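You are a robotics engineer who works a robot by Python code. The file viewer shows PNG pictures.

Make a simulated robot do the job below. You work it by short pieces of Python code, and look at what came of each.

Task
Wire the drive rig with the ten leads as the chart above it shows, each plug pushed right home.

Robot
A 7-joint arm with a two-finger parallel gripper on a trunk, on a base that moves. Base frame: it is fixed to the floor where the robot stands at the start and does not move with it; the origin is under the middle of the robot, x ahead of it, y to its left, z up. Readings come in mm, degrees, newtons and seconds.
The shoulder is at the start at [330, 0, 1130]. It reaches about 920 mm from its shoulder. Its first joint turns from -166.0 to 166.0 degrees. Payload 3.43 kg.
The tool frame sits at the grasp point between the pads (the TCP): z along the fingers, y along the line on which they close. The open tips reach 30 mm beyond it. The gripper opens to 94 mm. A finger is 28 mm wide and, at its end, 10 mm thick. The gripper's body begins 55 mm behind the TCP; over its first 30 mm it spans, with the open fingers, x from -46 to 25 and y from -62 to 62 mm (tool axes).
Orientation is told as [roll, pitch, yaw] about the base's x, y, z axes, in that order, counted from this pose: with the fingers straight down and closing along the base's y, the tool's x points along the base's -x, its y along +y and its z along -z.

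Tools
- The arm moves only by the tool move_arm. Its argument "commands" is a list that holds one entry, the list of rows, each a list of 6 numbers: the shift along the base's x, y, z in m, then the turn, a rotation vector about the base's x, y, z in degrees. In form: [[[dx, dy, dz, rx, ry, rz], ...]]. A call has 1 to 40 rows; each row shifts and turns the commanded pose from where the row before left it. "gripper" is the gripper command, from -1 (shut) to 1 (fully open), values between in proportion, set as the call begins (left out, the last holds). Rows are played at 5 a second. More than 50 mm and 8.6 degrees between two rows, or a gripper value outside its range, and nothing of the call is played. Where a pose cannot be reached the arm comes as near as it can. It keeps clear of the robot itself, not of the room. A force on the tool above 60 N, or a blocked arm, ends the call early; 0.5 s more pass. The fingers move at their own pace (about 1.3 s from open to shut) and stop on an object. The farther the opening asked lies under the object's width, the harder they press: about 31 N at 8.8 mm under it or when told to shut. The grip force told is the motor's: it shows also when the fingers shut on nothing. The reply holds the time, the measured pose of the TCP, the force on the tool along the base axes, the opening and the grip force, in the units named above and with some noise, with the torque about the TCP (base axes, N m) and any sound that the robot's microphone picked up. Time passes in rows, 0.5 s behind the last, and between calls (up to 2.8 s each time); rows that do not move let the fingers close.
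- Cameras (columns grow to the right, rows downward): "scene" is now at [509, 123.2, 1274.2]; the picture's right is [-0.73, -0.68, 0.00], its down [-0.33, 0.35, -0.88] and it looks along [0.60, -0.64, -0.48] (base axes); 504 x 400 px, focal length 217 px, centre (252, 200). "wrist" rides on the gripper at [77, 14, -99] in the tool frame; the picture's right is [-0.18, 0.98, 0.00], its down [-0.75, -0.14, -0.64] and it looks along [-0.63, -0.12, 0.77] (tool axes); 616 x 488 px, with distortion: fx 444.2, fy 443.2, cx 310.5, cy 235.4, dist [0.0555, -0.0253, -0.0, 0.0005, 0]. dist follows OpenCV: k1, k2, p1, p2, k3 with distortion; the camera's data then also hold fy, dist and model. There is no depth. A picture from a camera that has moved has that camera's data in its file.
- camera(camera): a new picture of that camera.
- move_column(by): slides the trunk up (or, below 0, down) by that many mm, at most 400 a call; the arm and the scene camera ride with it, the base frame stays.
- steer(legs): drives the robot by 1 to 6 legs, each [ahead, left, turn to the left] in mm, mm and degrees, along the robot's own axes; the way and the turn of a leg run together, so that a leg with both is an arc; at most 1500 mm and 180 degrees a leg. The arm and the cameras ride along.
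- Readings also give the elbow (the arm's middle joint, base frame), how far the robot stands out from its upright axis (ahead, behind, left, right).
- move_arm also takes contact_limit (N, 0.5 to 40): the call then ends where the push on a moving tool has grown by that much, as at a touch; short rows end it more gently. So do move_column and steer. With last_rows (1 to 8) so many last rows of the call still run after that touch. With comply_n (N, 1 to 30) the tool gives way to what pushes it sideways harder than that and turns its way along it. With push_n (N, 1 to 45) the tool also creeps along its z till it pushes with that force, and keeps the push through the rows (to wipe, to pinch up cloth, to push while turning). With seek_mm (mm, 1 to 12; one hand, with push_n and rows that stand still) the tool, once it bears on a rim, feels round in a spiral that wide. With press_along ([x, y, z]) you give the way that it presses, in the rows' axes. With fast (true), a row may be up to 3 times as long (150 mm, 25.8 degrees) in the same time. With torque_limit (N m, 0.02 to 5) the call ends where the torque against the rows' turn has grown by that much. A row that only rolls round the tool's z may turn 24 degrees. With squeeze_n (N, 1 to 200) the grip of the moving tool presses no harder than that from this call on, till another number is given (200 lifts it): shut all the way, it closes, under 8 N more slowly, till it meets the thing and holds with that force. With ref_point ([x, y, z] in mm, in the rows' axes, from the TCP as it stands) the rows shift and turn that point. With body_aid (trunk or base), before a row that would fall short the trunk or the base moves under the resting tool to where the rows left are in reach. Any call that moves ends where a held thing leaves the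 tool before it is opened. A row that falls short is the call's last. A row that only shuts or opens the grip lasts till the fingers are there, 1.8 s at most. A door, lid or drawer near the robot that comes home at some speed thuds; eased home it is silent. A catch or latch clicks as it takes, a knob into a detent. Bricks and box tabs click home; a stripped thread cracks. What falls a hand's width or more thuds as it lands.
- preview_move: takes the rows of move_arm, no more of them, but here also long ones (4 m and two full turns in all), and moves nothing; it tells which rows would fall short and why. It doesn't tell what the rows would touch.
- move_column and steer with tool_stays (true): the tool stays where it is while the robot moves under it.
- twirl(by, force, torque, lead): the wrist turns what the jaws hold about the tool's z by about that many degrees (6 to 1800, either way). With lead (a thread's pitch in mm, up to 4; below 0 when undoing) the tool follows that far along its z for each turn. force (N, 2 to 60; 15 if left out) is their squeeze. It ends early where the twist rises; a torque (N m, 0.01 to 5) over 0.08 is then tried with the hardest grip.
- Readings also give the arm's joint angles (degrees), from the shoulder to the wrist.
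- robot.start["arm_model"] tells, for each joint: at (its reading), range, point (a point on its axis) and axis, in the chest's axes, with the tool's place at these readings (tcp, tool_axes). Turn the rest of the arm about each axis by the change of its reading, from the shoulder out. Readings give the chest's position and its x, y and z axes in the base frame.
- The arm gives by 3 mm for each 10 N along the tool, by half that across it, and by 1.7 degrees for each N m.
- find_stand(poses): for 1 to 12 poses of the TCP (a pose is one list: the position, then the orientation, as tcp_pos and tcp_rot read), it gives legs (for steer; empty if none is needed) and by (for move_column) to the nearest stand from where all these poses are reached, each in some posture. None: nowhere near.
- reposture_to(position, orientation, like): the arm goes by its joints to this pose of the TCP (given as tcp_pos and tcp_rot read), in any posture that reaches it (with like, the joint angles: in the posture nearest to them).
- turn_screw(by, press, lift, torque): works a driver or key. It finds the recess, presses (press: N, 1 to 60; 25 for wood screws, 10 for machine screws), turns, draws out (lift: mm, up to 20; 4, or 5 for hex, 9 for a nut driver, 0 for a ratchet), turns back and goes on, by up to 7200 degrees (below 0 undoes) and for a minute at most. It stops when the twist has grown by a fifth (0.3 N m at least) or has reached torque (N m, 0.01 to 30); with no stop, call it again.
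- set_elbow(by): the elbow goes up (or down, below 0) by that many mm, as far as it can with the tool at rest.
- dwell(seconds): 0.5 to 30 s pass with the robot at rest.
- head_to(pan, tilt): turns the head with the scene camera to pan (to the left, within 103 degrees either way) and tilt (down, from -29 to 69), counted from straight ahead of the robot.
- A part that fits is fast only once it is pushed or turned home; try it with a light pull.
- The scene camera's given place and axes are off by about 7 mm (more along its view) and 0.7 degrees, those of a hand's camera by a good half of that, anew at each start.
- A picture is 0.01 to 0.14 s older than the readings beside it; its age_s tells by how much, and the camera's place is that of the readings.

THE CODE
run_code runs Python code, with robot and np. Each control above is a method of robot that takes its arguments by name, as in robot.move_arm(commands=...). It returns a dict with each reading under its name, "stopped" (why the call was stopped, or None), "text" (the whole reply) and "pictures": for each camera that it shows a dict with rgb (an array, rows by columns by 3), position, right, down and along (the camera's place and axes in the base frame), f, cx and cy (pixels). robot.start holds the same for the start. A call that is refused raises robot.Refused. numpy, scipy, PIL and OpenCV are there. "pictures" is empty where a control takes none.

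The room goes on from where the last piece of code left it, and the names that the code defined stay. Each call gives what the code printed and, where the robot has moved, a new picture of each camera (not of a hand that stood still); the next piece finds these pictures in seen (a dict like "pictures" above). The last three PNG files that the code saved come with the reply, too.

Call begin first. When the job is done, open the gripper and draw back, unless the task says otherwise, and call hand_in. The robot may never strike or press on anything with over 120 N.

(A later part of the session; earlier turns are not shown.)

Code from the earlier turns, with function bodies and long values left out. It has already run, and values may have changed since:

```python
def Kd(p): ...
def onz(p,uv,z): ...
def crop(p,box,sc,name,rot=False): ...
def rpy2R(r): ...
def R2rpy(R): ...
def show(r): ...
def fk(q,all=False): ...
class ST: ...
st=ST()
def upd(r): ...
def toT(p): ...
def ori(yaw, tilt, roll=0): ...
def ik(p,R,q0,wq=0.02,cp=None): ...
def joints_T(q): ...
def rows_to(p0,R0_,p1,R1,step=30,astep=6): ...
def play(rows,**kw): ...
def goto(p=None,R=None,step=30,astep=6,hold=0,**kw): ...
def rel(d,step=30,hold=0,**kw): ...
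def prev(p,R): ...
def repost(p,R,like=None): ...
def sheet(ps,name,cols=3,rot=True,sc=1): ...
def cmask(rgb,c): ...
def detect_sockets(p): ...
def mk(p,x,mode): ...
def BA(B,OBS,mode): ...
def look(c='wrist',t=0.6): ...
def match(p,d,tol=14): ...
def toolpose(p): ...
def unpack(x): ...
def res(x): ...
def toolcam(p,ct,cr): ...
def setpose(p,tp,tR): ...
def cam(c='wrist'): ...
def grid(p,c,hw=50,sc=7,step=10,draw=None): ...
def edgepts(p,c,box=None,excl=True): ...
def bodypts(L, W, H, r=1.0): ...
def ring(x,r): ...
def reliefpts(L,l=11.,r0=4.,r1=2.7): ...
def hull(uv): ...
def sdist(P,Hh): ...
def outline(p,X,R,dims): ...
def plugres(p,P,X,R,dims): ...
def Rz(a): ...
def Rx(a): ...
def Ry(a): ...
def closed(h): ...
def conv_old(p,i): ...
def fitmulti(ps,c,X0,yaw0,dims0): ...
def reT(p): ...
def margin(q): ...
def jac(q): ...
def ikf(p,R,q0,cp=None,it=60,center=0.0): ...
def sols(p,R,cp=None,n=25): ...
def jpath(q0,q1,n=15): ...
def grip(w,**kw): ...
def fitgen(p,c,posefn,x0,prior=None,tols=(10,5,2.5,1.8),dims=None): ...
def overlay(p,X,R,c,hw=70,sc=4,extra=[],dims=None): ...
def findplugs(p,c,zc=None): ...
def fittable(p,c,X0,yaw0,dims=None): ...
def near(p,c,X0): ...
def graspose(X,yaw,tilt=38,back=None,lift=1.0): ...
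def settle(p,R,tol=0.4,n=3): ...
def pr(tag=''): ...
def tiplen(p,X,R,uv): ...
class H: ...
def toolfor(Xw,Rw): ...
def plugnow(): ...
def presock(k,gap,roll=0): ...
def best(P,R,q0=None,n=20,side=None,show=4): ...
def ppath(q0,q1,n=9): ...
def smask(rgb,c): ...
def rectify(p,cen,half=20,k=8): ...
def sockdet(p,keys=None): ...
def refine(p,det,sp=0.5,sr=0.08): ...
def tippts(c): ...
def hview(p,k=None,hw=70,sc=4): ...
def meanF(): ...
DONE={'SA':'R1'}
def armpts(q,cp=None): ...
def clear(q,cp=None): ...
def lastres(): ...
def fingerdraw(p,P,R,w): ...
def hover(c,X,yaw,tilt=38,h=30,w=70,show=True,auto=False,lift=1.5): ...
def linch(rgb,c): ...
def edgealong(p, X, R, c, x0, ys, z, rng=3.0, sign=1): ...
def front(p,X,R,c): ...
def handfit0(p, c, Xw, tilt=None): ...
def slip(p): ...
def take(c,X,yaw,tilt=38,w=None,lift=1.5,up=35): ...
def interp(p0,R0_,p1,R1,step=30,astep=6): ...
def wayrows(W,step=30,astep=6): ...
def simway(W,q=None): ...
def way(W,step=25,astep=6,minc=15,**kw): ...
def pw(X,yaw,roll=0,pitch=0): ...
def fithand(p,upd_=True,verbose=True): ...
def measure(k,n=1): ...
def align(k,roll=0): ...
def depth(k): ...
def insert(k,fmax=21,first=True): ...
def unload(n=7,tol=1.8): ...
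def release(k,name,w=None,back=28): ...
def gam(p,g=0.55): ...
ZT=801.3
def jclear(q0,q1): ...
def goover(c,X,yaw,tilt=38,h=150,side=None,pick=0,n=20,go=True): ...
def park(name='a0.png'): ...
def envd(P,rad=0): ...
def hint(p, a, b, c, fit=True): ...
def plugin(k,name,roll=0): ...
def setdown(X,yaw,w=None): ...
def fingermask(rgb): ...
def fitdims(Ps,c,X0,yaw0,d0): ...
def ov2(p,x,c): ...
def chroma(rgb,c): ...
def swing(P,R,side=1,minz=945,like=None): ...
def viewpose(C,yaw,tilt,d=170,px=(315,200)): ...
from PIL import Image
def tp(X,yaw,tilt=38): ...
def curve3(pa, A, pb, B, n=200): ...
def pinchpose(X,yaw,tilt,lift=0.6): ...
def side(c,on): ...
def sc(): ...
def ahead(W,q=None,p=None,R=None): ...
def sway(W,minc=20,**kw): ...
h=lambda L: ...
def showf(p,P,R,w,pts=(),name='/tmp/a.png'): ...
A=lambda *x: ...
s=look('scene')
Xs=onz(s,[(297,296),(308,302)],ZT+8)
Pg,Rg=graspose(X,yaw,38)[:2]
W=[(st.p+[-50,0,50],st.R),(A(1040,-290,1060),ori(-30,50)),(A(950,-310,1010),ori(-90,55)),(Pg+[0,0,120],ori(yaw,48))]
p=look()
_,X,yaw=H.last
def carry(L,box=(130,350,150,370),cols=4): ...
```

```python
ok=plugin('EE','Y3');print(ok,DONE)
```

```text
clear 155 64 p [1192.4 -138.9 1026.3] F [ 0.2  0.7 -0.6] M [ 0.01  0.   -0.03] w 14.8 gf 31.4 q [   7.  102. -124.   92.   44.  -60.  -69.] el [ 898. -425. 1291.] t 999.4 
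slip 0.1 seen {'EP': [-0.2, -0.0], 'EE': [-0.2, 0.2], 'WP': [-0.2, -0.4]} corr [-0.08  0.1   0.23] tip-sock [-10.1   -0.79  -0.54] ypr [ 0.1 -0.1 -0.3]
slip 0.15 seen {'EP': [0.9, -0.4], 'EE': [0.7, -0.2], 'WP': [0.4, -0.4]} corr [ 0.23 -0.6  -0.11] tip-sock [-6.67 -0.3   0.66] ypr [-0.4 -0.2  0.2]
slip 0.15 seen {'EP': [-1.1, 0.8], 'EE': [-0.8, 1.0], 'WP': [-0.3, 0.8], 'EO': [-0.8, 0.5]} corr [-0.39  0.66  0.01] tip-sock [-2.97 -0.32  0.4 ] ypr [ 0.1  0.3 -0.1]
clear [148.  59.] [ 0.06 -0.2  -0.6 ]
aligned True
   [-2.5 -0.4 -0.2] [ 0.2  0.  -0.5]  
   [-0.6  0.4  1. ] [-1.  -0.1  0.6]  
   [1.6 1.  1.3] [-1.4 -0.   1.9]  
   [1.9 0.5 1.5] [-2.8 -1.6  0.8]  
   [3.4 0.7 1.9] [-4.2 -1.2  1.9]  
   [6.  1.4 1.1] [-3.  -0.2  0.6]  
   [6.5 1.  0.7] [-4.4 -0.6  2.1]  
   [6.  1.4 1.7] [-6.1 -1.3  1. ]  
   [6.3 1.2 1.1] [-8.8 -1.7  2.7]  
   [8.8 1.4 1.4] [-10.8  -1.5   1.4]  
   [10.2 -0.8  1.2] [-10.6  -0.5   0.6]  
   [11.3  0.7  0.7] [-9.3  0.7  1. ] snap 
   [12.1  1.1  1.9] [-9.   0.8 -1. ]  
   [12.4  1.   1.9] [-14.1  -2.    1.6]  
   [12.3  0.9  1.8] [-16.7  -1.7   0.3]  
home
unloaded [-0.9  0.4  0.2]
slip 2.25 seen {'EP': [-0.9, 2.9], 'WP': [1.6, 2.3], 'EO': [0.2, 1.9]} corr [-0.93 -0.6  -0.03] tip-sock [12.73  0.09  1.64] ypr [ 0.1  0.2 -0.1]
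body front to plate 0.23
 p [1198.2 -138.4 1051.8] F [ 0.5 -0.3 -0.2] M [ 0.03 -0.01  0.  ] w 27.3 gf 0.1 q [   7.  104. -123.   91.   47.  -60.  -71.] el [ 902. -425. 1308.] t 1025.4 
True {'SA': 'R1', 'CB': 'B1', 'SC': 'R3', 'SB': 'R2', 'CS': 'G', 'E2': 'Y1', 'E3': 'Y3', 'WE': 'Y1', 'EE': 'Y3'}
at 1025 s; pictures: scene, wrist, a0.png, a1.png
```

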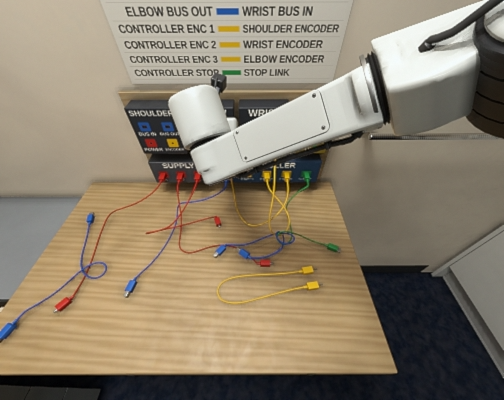

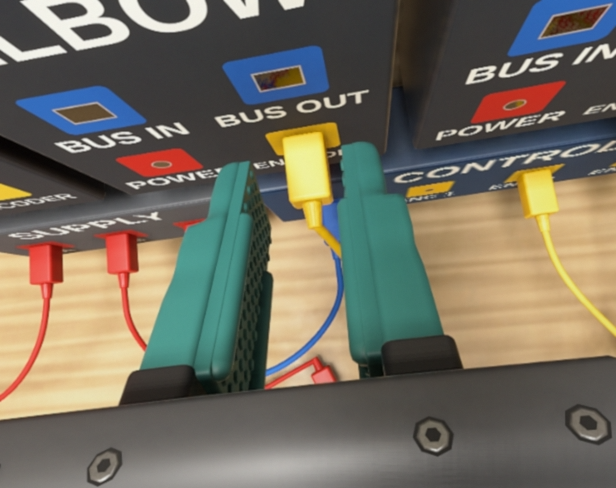

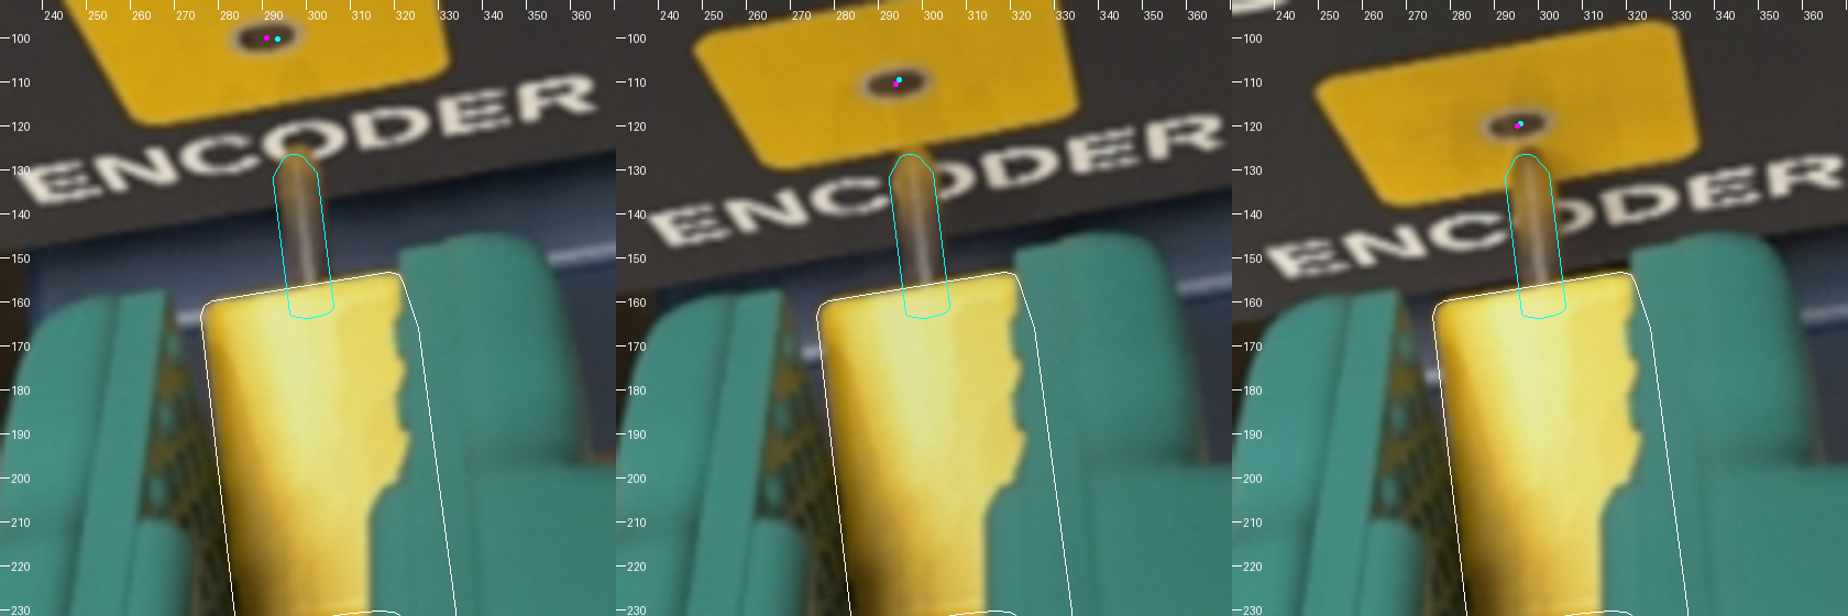

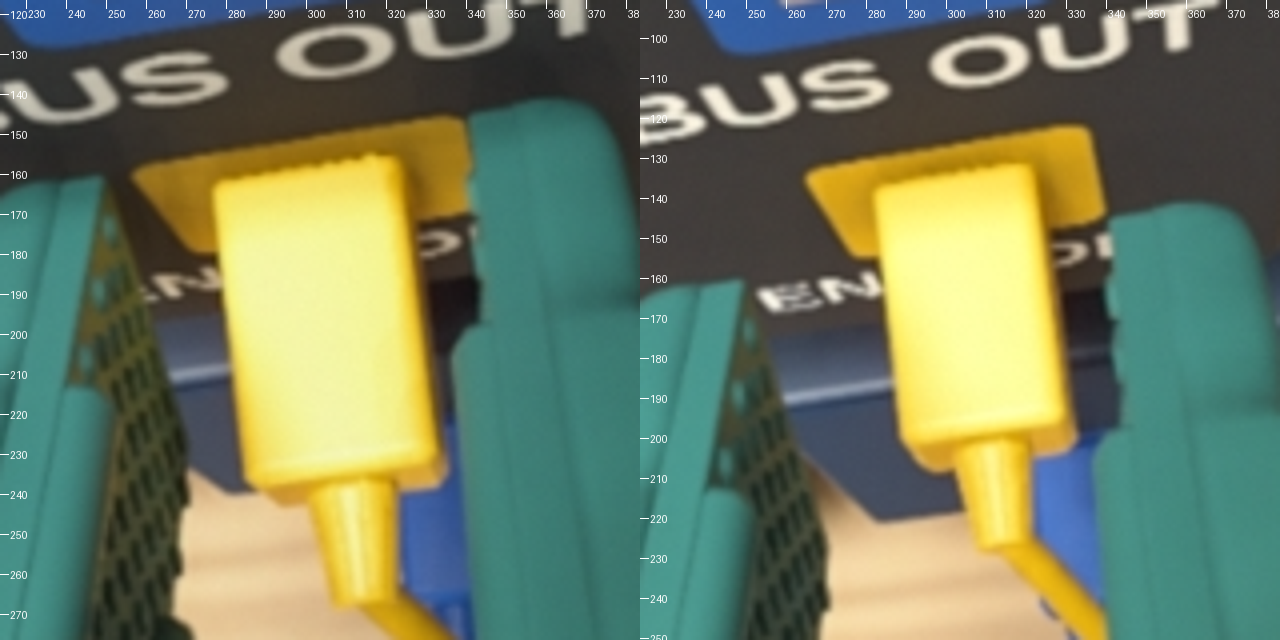

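```python
sway([(st.p+[-50,0,40],st.R)],gripper=1)
P,R=viewpose(A(1160,-220,880),0,22,300,px=(315,200));print(P.round())
sway([(P+[0,0,30],R)],hold=1);pI=look()
Image.fromarray(pI['rgb']).resize((1232,976),Image.BICUBIC).save('/tmp/a.png')
X=A(973,-364,807.8);yaw=-83
Pg,Rg=graspose(X,yaw,40)[:2]
ok=sway([(A(990,-290,1030),ori(-40,45)),(Pg+[0,0,120],ori(yaw,48))],astep=6)
p=look()
```

```text
clear 219 125 p [1148.8 -138.2 1091. ] F [0.3 0.2 0. ] M [-0.01  0.03 -0.01] w 74.6 gf 0.9 q [  11.  108. -117.  103.   48.  -68.  -69.] el [ 893. -446. 1331.] t 1026.4 
[1052. -231. 1023.]
clear 228 217 p [1051.1 -231.9 1053.9] F [ 0.  -0.4  0. ] M [-0.03 -0.01  0.  ] w 93.9 gf 0.1 q [  23.  102. -128.  129.   12.  -90.  -50.] el [ 886. -529. 1289.] t 1028.3 
clear 299 212 p [ 988.8 -288.5 1028.1] F [-0.2  0.2 -0.5] M [-0.03  0.01  0.  ] w 93.9 gf 0.1 q [  20.  105. -115.  131.   64. -102.  -27.] el [ 886. -510. 1312.] t 1030.9 
clear 213 161 p [ 971.6 -332.   954.1] F [ 0.1  0.1 -0.9] M [0.02 0.01 0.01] w 93.9 gf 0.0 q [  17.  100. -119.  116.   87. -101.    2.] el [ 895. -487. 1278.] t 1033.0
at 1034 s; pictures: scene, wrist, a.png
```

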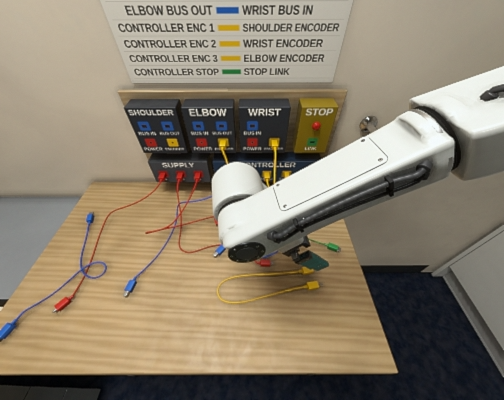

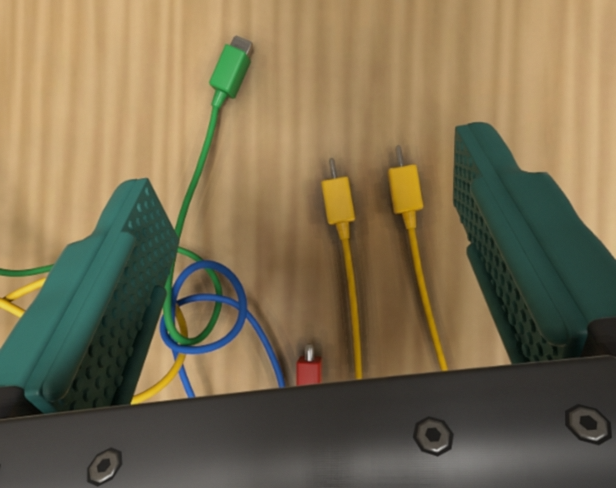

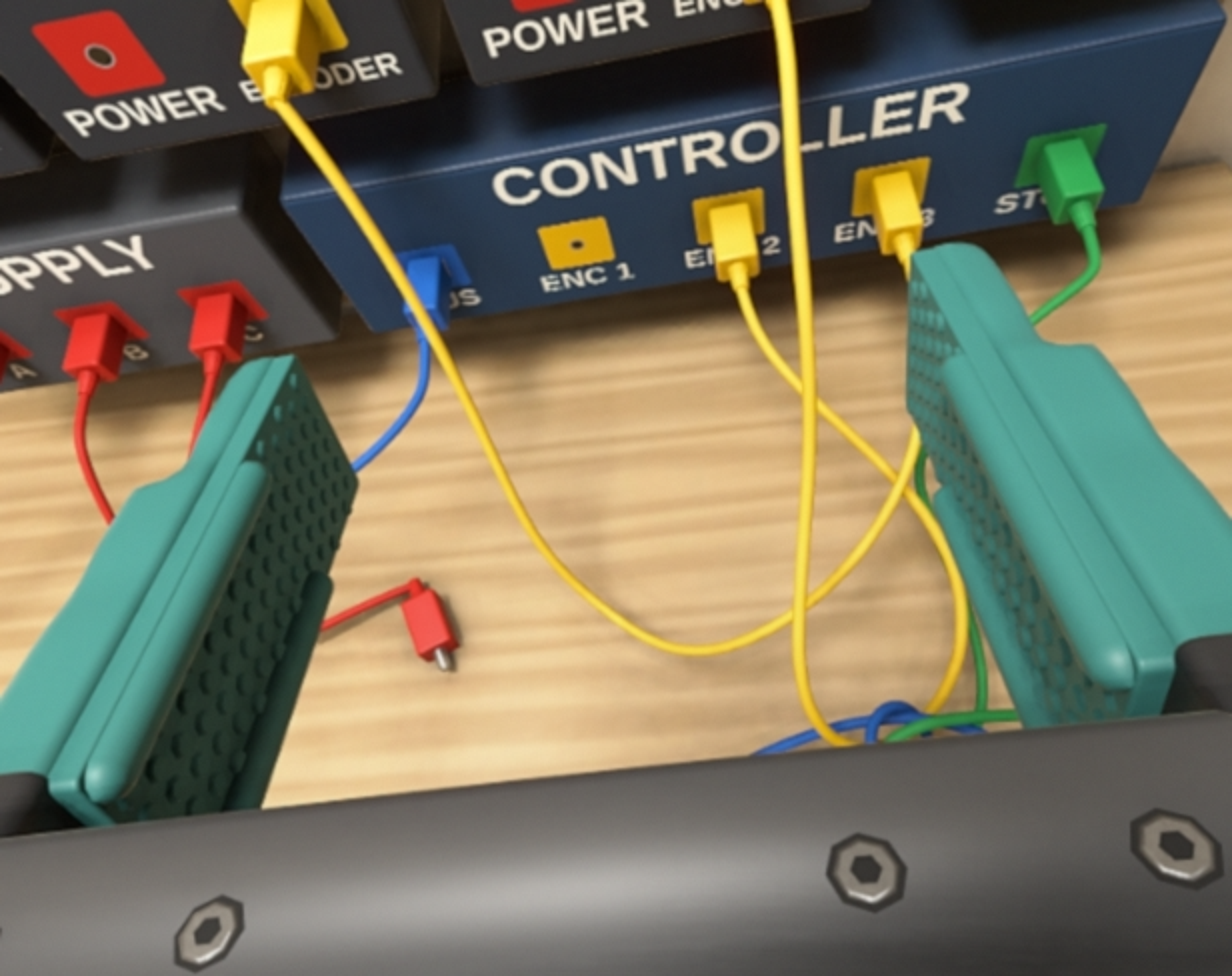

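```python
X,yaw=hint(p,(341,224),(336,180),'y')
r_=hover('y',X,yaw,40,h=35,w=40,show=False)
_,X,yaw=H.last
r_=take('y',X,yaw,40);print(H.X.round(1))
if 13<st.r['gripper_width' if 'gripper_width' in st.r else [k for k in st.r if 'open' in k or 'width' in k][0]]<17:
    carry([([965,-330,930],-75),([1010,-230,970],-35),([1090,-201,935],0),([1180,-201,900],0)])
```

```text
hint [ 969.7 -370.9  807.8] -84.6 26.3
fit [ 970.7 -371.9  807.8] -81.6 0.6 175
plug [ 969.5 -371.4  807.8] -81.4 0.46 255
plug [ 970.4 -371.2  807.8] -81.4 0.57 234
down p [ 965.8 -337.5  829.7] F [-0.3 -0.5  0.5] M [-0.03  0.04 -0.02] w 24.4 gf 0.4 q [   9.   86. -133.  104.   77. -100.    4.] el [ 903. -442. 1186.] t 1039.9 
shut p [ 965.8 -338.   829.7] F [-1.  -1.7  2.6] M [-0.04  0.02  0.  ] w 15.0 gf 30.8 q [   9.   86. -133.  104.   77. -100.    4.] el [ 901. -443. 1186.] t 1041.9 
in hand [ 5.31 -0.35 40.03] edge 96
slip 0.0 [ 5.3 -0.4 40. ]
clear 237 151 p [ 955.6 -298.1  953.2] F [0.1 0.1 0.2] M [-0.01  0.01  0.01] w 15.0 gf 31.1 q [   7.  101. -125.  116.   87. -103.    3.] el [ 903. -428. 1287.] t 1045.2 
clear 254 191 p [ 982.2 -210.8  991.4] F [ 0.2  0.7 -1.2] M [-0.02 -0.02 -0.02] w 15.0 gf 30.8 q [   2.  108. -128.  124.   64.  -96.  -20.] el [ 892. -398. 1323.] t 1047.5 
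clear 194 157 p [1057.8 -202.9  957.3] F [-0.5 -0.1 -1.3] M [-0.05 -0.02 -0.01] w 15.0 gf 30.9 q [  17.   99. -130.  120.   27.  -75.  -51.] el [ 899. -494. 1268.] t 1049.4 
clear 151 79 p [1145.9 -202.   920.8] F [-0.2  1.2  0.3] M [0.01 0.   0.  ] w 15.0 gf 31.6 q [  15.   91. -129.  100.   26.  -64.  -60.] el [ 901. -485. 1220.] t 1050.8
at 1051 s; pictures: scene, wrist, a0.png, a.png
```

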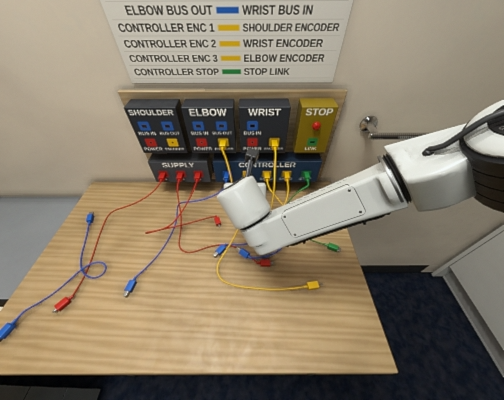

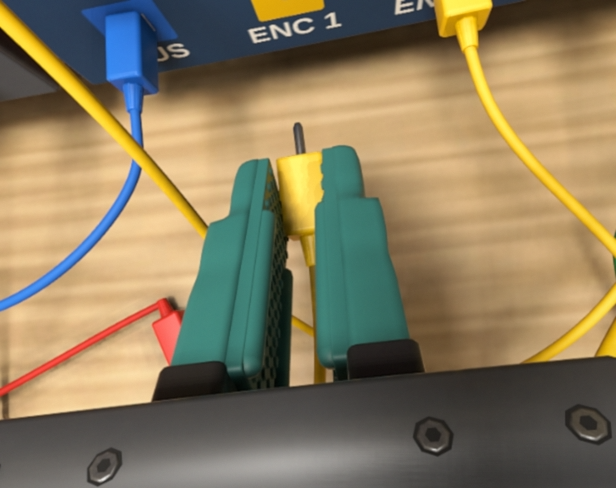

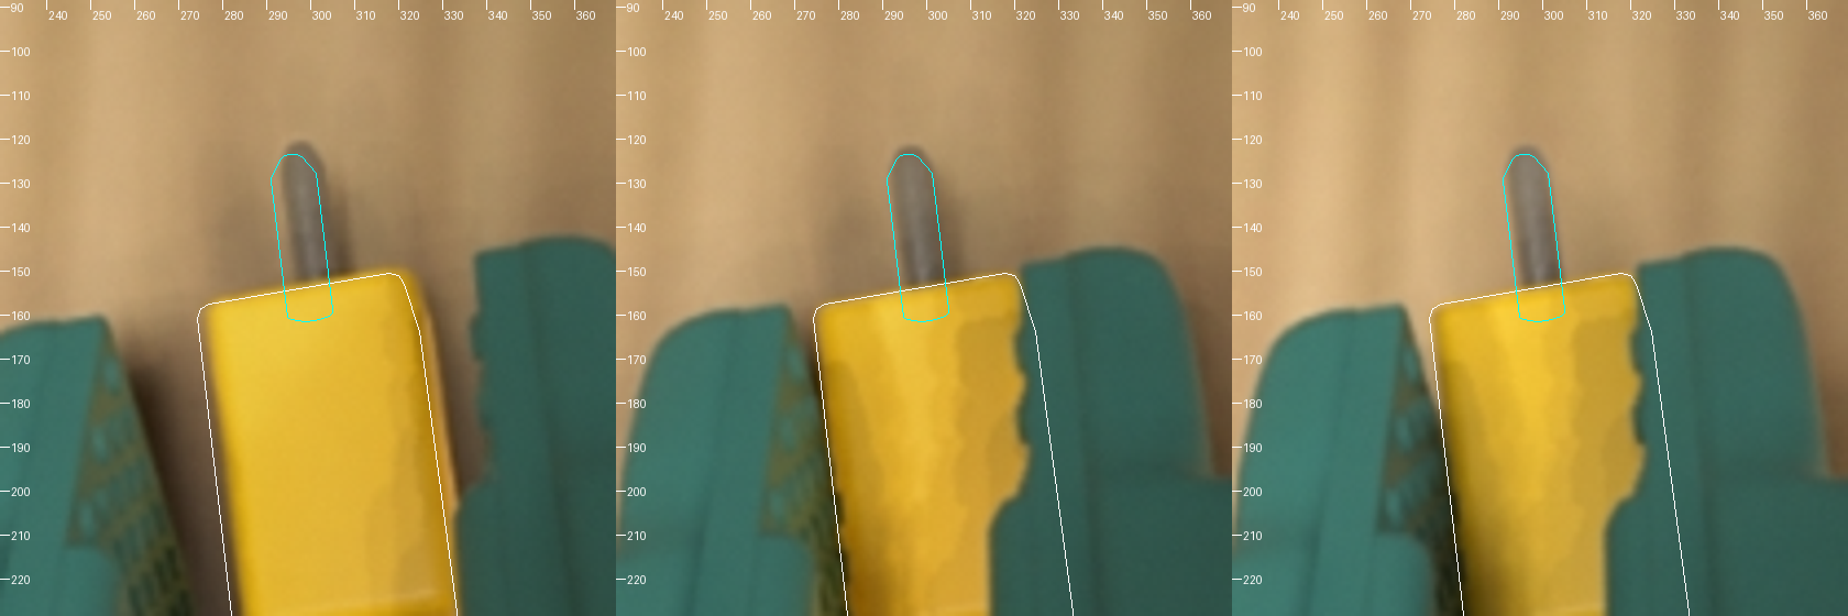

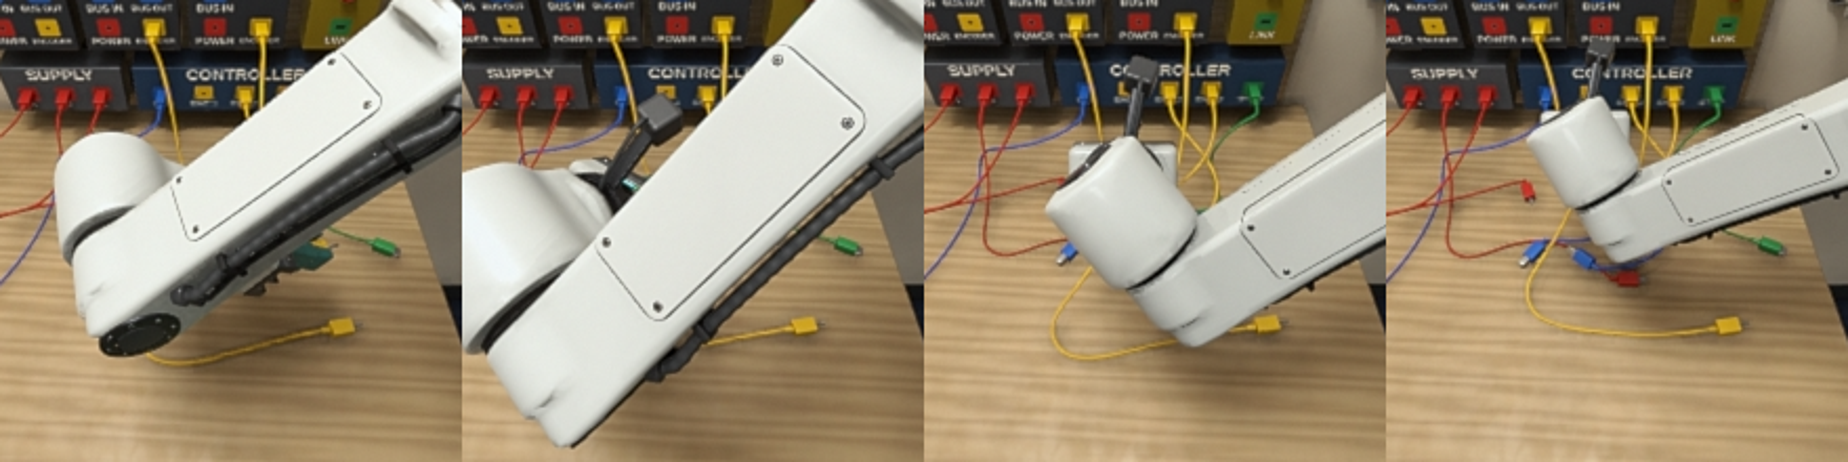

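```python
ok=plugin('E1','Y2');print(ok,DONE)
```

```text
clear 119 46 p [1192.6 -198.8  911.3] F [-0.6  1.  -1.3] M [-0.04  0.01 -0.01] w 15.0 gf 30.8 q [  14.   87. -126.   89.   27.  -59.  -67.] el [ 899. -478. 1196.] t 1052.1 
slip 0.1 seen {'E1': [0.3, 1.5]} corr [-0.62 -0.45 -0.27] tip-sock [-10.57   1.61   0.44] ypr [ 0.  -0.1  0.1]
slip 0.1 seen {'E1': [-0.2, -0.7]} corr [0.26 0.28 0.14] tip-sock [-5.78  0.14 -0.13] ypr [-0.1  0.3 -0.3]
slip 0.15 seen {'E1': [0.0, 0.2]} corr [-0.09 -0.05 -0.05] tip-sock [-4.69  0.19 -0.07] ypr [-0.  -0.2 -0.3]
clear [114.  44.] [-0.07  0.1   0.16]
aligned True
   [ 0.3  0.3 -0.6] [-0.7 -0.   0.3]  
   [ 0.3  0.5 -0.6] [-2.8 -0.4  1.4]  
   [ 2.1 -0.9  1.7] [-3.   0.1  1.7]  
   [ 3.  -0.4 -0. ] [-3.2  0.8  3.3]  
   [ 3.4 -0.7 -0.1] [-4.1  1.1  2.4]  
   [6.8 0.3 2.2] [-2.9  0.6  1.7]  
   [7.3 0.4 0.1] [-5.8  0.9  0. ]  
   [7.2 1.6 0.9] [-7.5  0.2  0.8]  
   [ 8.2 -0.   1.2] [-9.  -0.3  1. ]  
   [ 9.4 -0.2  1.1] [-11.4  -1.8   1.2]  
   [11.5  0.9  0.7] [-9.   0.1  1. ] snap 
   [12.5  0.2  0.4] [-9.   0.4  1.2]  
   [12.6  0.1  0.4] [-12.3  -0.5   1.9]  
   [12.6  0.2  0.4] [-16.2  -2.2   2.1]  
home
unloaded [-1.3 -0.1  0.6]
slip 2.4 seen {} corr [0. 0. 0.] tip-sock [12.11  0.19  1.29] ypr [-0.1 -0.1 -0.3]
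body front to plate -0.39
 p [1197.4 -201.1  934.2] F [-0.4  1.2  0.3] M [0.   0.   0.01] w 27.0 gf 0.0 q [  15.   89. -124.   90.   29.  -59.  -69.] el [ 899. -483. 1206.] t 1077.8 
True {'SA': 'R1', 'CB': 'B1', 'SC': 'R3', 'SB': 'R2', 'CS': 'G', 'E2': 'Y1', 'E3': 'Y3', 'WE': 'Y1', 'EE': 'Y3', 'E1': 'Y2'}
at 1078 s; pictures: scene, wrist, a0.png, a1.png
```

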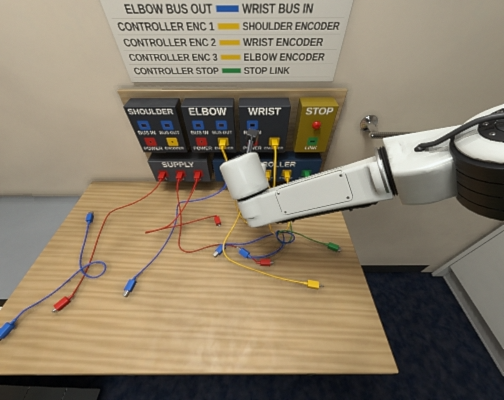

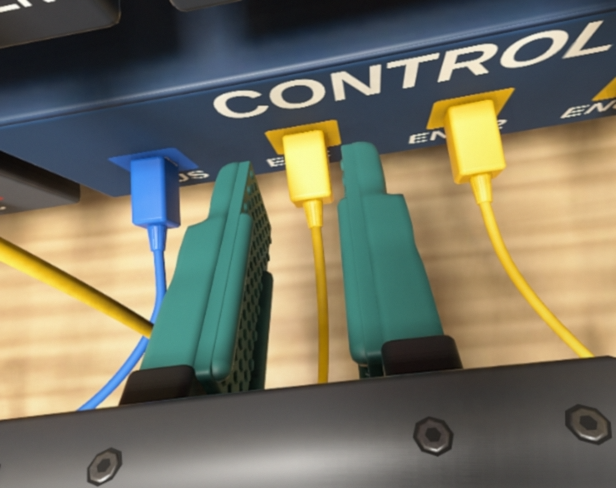

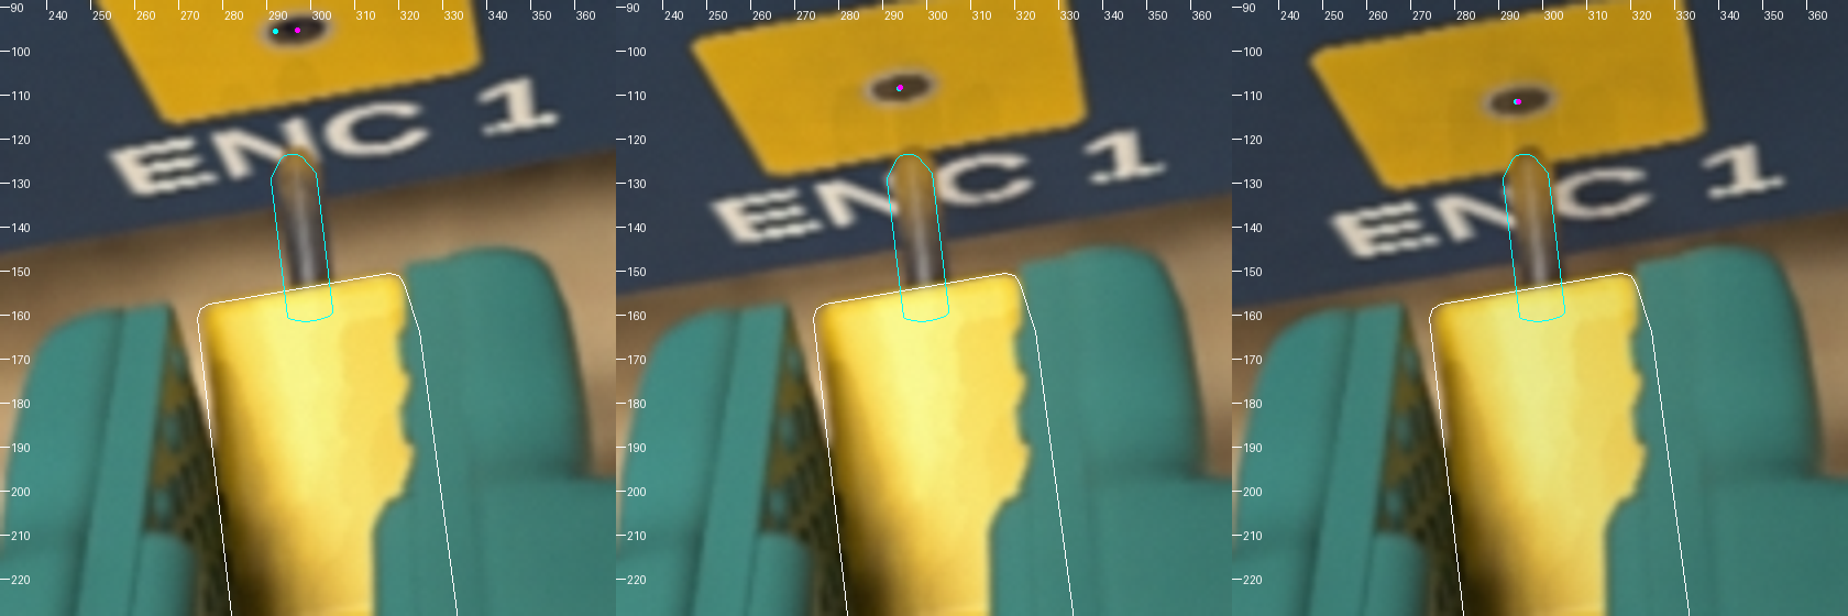

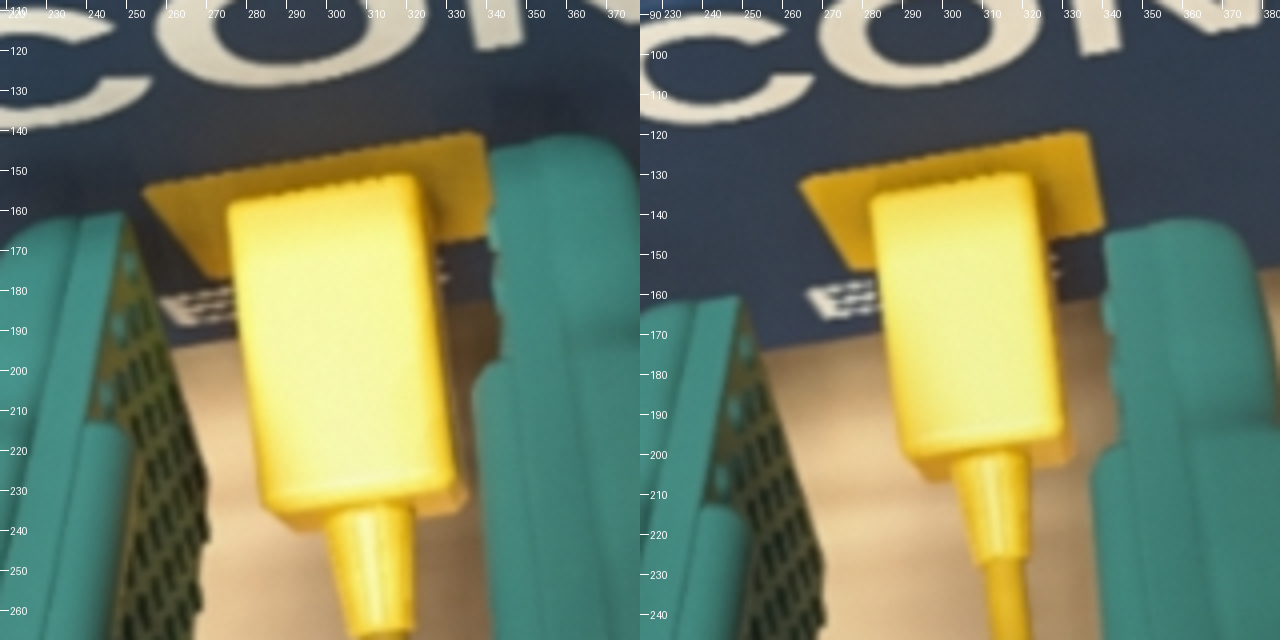

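```python
sway([(st.p+[-70,0,25],st.R),(st.p+[-120,0,70],st.R)],step=15)
P,R=viewpose(A(1085,-95,810),0,58,280,px=(315,200));print(P.round())
sway([(P,R)],hold=1,gripper=1);p=look()
Image.fromarray(p['rgb']).resize((1232,976),Image.BICUBIC).save('/tmp/a.png')
```

```text
clear 188 107 p [1127.7 -202.   960.4] F [ 0.2 -0.6  0.7] M [-0.    0.01  0.01] w 27.0 gf 0.1 q [  19.   92. -124.  107.   27.  -70.  -64.] el [ 894. -503. 1228.] t 1079.1 
clear 233 165 p [1076.2 -200.3 1003.6] F [0.8 0.1 0.4] M [-0.    0.01  0.01] w 27.0 gf 0.1 q [  21.   98. -120.  120.   31.  -77.  -61.] el [ 893. -516. 1266.] t 1080.5 
[1081. -104.  969.]
clear 208 118 p [1081.5 -103.6  967.3] F [ 0.2 -0.2  1. ] M [-0.02 -0.02 -0.02] w 93.5 gf 0.0 q [   7.   95. -114.  102.   56.  -72.  -73.] el [ 908. -426. 1244.] t 1081.9
at 1083 s; pictures: scene, wrist, a.png
```

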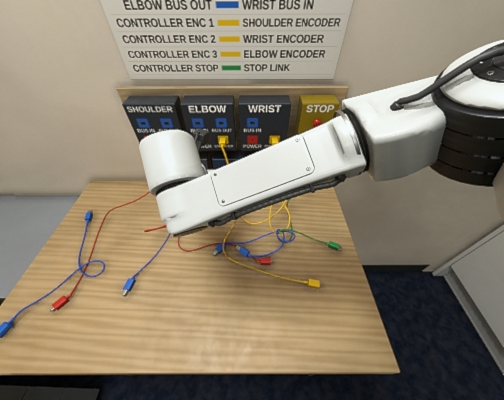

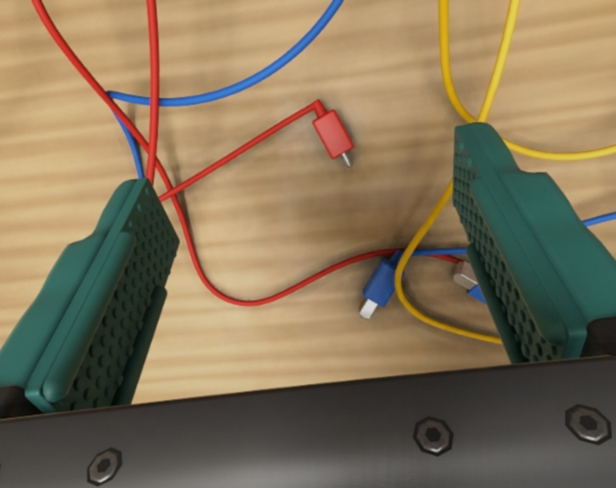

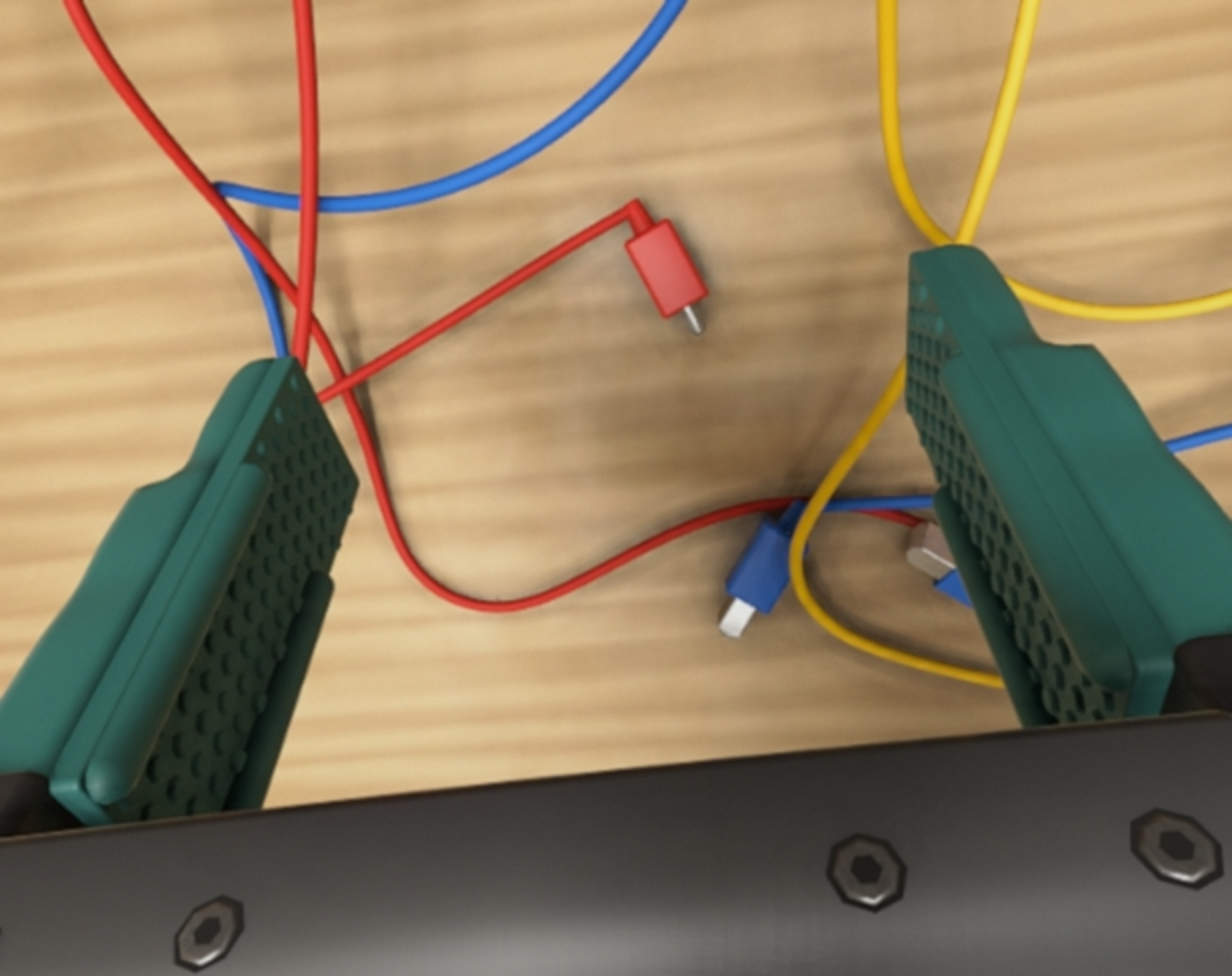

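```python
X,yaw=hint(p,(324,115),(342,152),'r')
ex=Rz(yaw)@[1,0,0]
Cb=X-ex*12
P,R=pinchpose(Cb,yaw+180,76,lift=1.0)
Cn=A(945,-75,0);P2,R2_=pinchpose(Cn,yaw+180+60,76,lift=1.0)
print(ahead([(P+[0,0,40],R),(P,R),(P+[0,0,60],R),(P2+[0,0,60],R2_),(P2,R2_)]))
sway([(P+[0,0,40],R)],gripper=34/47-1,hold=1)
p=look();X,yaw,e,n=fittable(p,'r',X,yaw);print(X,yaw,e,n)
Cb=X-(Rz(yaw)@[1,0,0])*12;P,R=pinchpose(Cb,yaw+180,76,lift=1.0)
showf(p,P,R,26,[X])
```

```text
hint [1112.3 -115.8  806.8] -161.9 24.6
fit [1112.6 -116.1  806.8] -159.2 0.44 196
(array([76.7 ,  4.38]), array([   8.17,   87.67, -121.04,  106.88,   70.5 ,  -48.47, -153.5 ]))
REFUSED clearance [83. 13.] [   4.   88. -115.   81.   78.  -58. -117.]
[1112.58 -116.09  806.8 ] -159.1882387864692 0.44179501265919713 194
at 1083 s; pictures: scene, wrist, a.png
```

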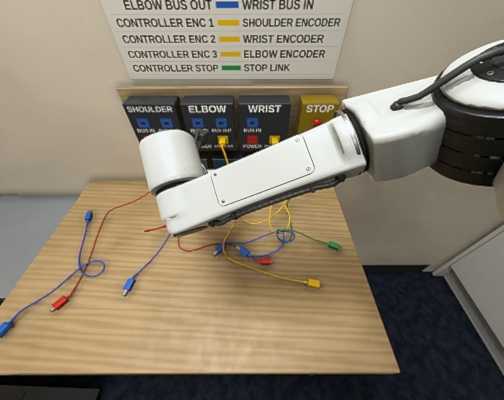

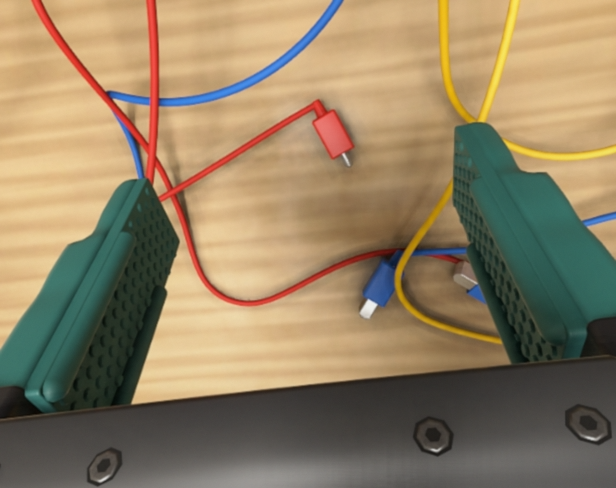

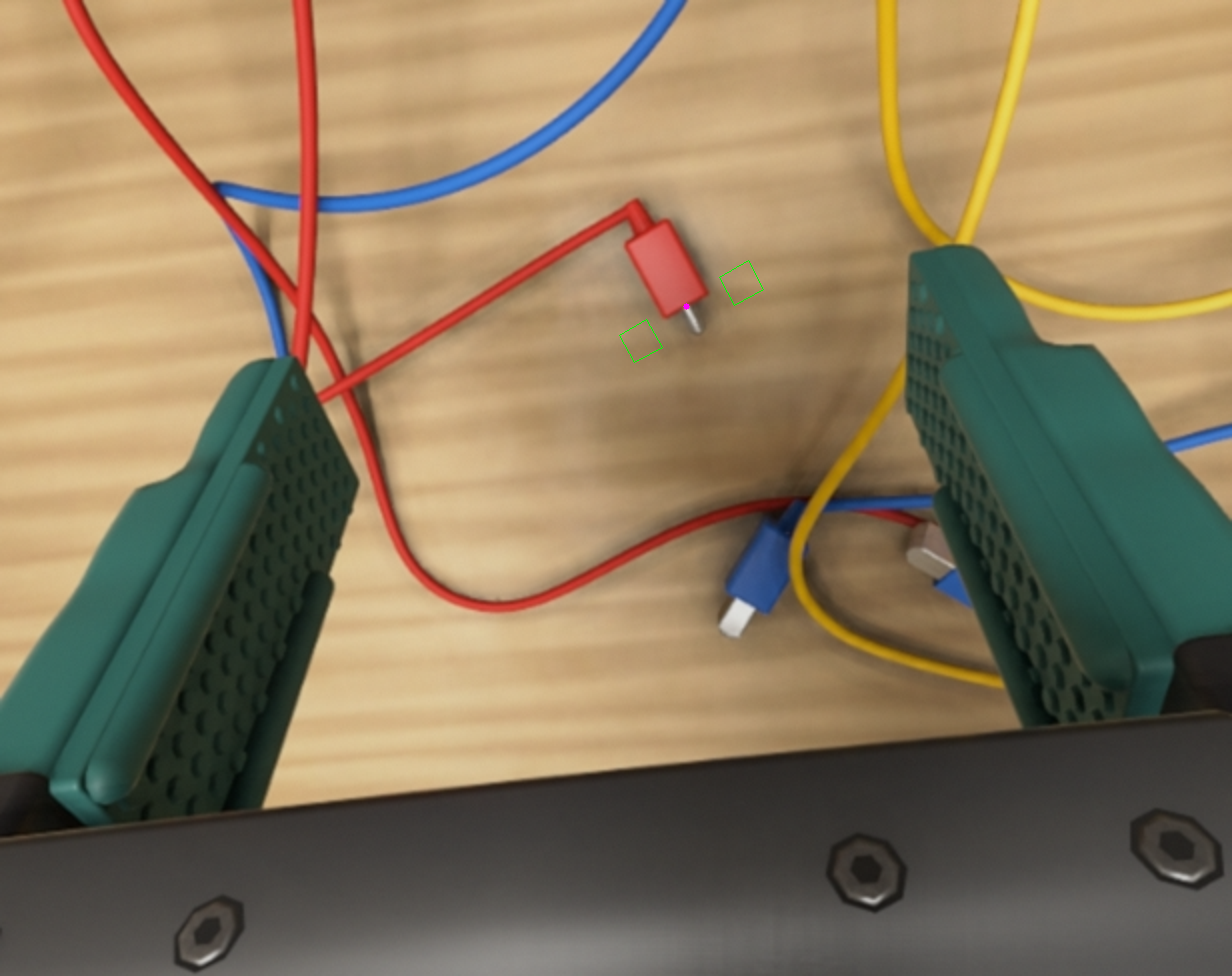

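```python
ex=Rz(yaw)@[1,0,0]
Cb=X-ex*19
P,R=pinchpose(Cb,yaw+180,55,lift=1.0)
Cn=A(915,-80,0);P2,R2_=pinchpose(Cn,yaw+180+35,55,lift=1.0)
print(ahead([(P+[0,0,40],R),(P,R),(P+[0,0,60],R),(P2+[0,0,60],R2_),(P2,R2_)]))
if sway([(P+[-30,0,80],R),(P+[0,0,30],R)],gripper=28/47-1,hold=1):
    p=look();X,yaw,e,n=fittable(p,'r',X,yaw);print(X,yaw,e,n)
    Cb=X-(Rz(yaw)@[1,0,0])*19;P,R=pinchpose(Cb,yaw+180,55,lift=1.0)
    showf(p,P,R,28,[X])
```

```text
(array([106.96,  44.44]), array([  17.05,   81.7 , -131.64,  119.22,   17.53,  -47.96,  -96.07]))
clear 180 81 p [1085.  -115.9  914.5] F [-0.4  0.8 -0.4] M [-0.02 -0.02 -0.01] w 28.7 gf 0.2 q [  13.   91. -121.  103.   42.  -56.  -85.] el [ 906. -466. 1213.] t 1084.5 
clear 137 43 p [1115.2 -116.1  864.8] F [-0.2 -0.5  0.6] M [-0.03  0.01 -0.01] w 28.7 gf 0.0 q [  10.   86. -123.   93.   40.  -50.  -88.] el [ 902. -445. 1180.] t 1085.8 
[1112.64 -116.87  806.8 ] -159.92693023336508 0.38229753281866213 235
at 1086 s; pictures: scene, wrist, a.png
```

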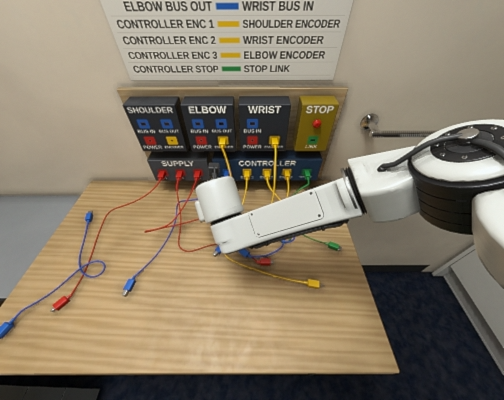

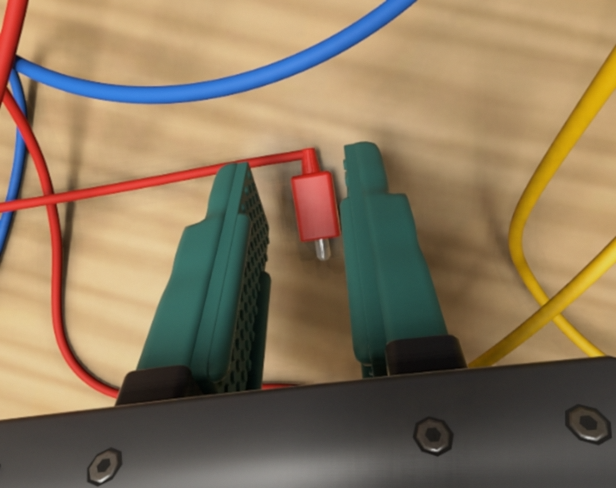

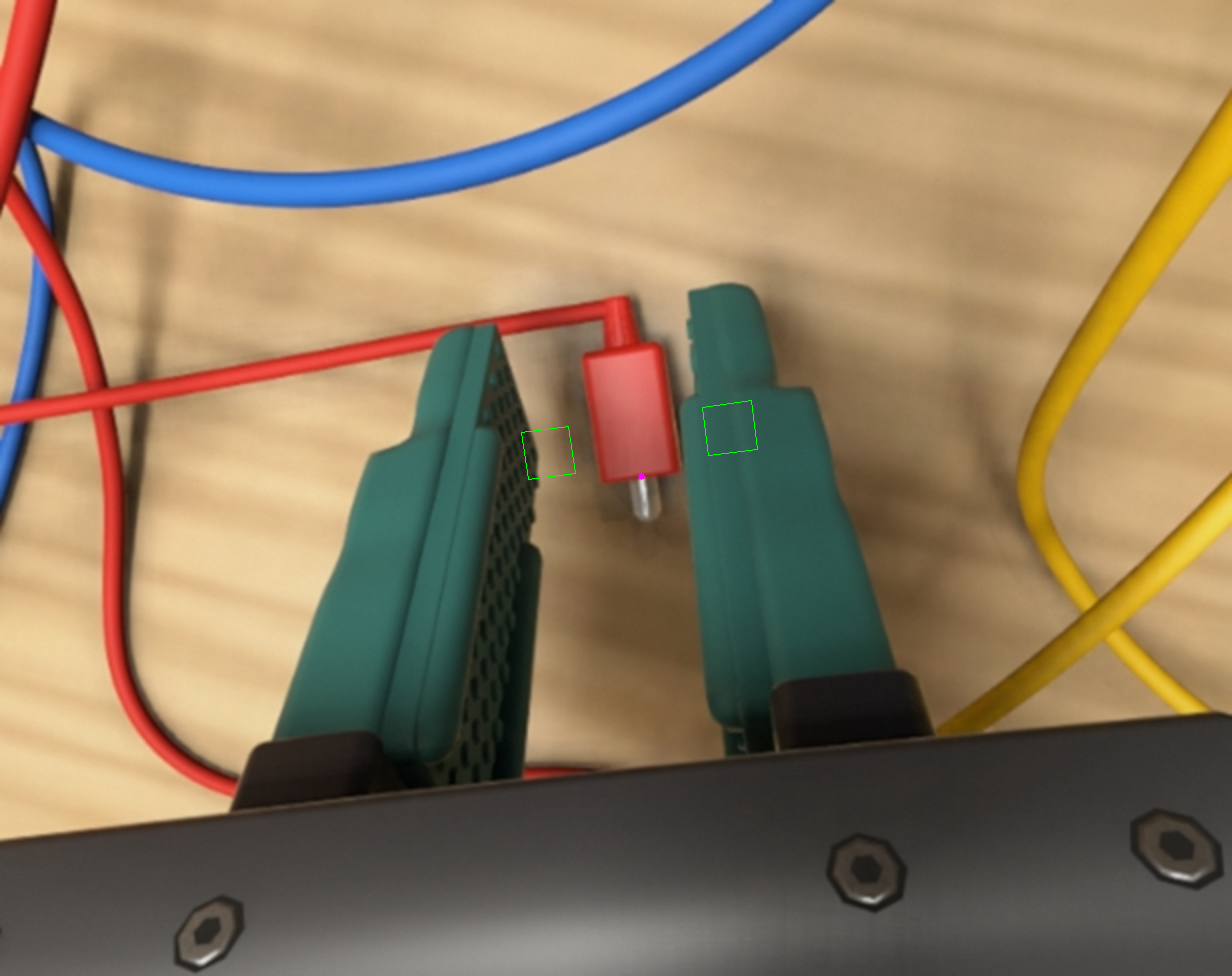

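```python
goto(P+[0,0,7],R,step=8)
rel([0,0,-7.5],step=2,contact_limit=4);pr('down')
grip(0);pr('shut');z0=st.p[2]
rel([-10,0,40],step=12)
Cn=A(930,-60,0);P2,R2_=pinchpose(Cn,85,55,lift=1.0)
print(ahead([(P2+[0,0,60],R2_),(P2,R2_)]))
if sway([(A(1030,-100,915),ori(40,55)),(P2+[0,0,60],R2_),(P2+[0,0,8],R2_)],step=18,astep=4):
    rel([0,0,z0-st.p[2]],step=2,contact_limit=3);pr('down')
    grip(34);rel([0,0,25],step=8);rel([0,0,80],step=25,gripper=1);p=look()
```

```text
down p [1113.7 -116.3  834.4] F [ 0.5  0.4 -0.1] M [ 0.02 -0.02 -0.01] w 28.7 gf 0.1 q [  10.   82. -124.   89.   36.  -49.  -87.] el [ 900. -446. 1153.] t 1088.6 
shut p [1113.3 -116.2  834.7] F [0.7 0.1 1.4] M [-0.04  0.01  0.  ] w 14.8 gf 30.9 q [  10.   82. -124.   90.   36.  -49.  -87.] el [ 900. -446. 1154.] t 1089.3 
(array([115.04,  51.87]), array([  12.69,   90.02, -135.71,  109.45,   32.21,  -17.95, -126.06]))
clear 187 130 p [1030.2  -99.1  914.6] F [-0.2 -0.1 -0.3] M [-0.02 -0.01  0.02] w 14.8 gf 31.0 q [  16.   92. -123.  111.   37.  -47.  -95.] el [ 902. -485. 1225.] t 1092.0 
clear 174 112 p [929.1 -76.5 894.4] F [ 0.   0.8 -0.1] M [ 0.03  0.   -0.02] w 14.8 gf 30.9 q [  12.  100. -135.  115.   36.  -16. -122.] el [ 900. -464. 1269.] t 1094.9 
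clear 122 60 p [927.8 -75.8 842.7] F [ 0.5  0.4 -0.3] M [-0.04 -0.01 -0.01] w 14.8 gf 31.6 q [  12.   92. -136.  110.   31.  -17. -124.] el [ 905. -465. 1215.] t 1095.8 
down p [928.3 -76.6 835.2] F [ 0.1 -0.3  0.3] M [-0.01 -0.    0.01] w 14.8 gf 30.1 q [  12.   91. -137.  109.   31.  -17. -124.] el [ 901. -465. 1210.] t 1096.9
at 1101 s; pictures: scene, wrist
```

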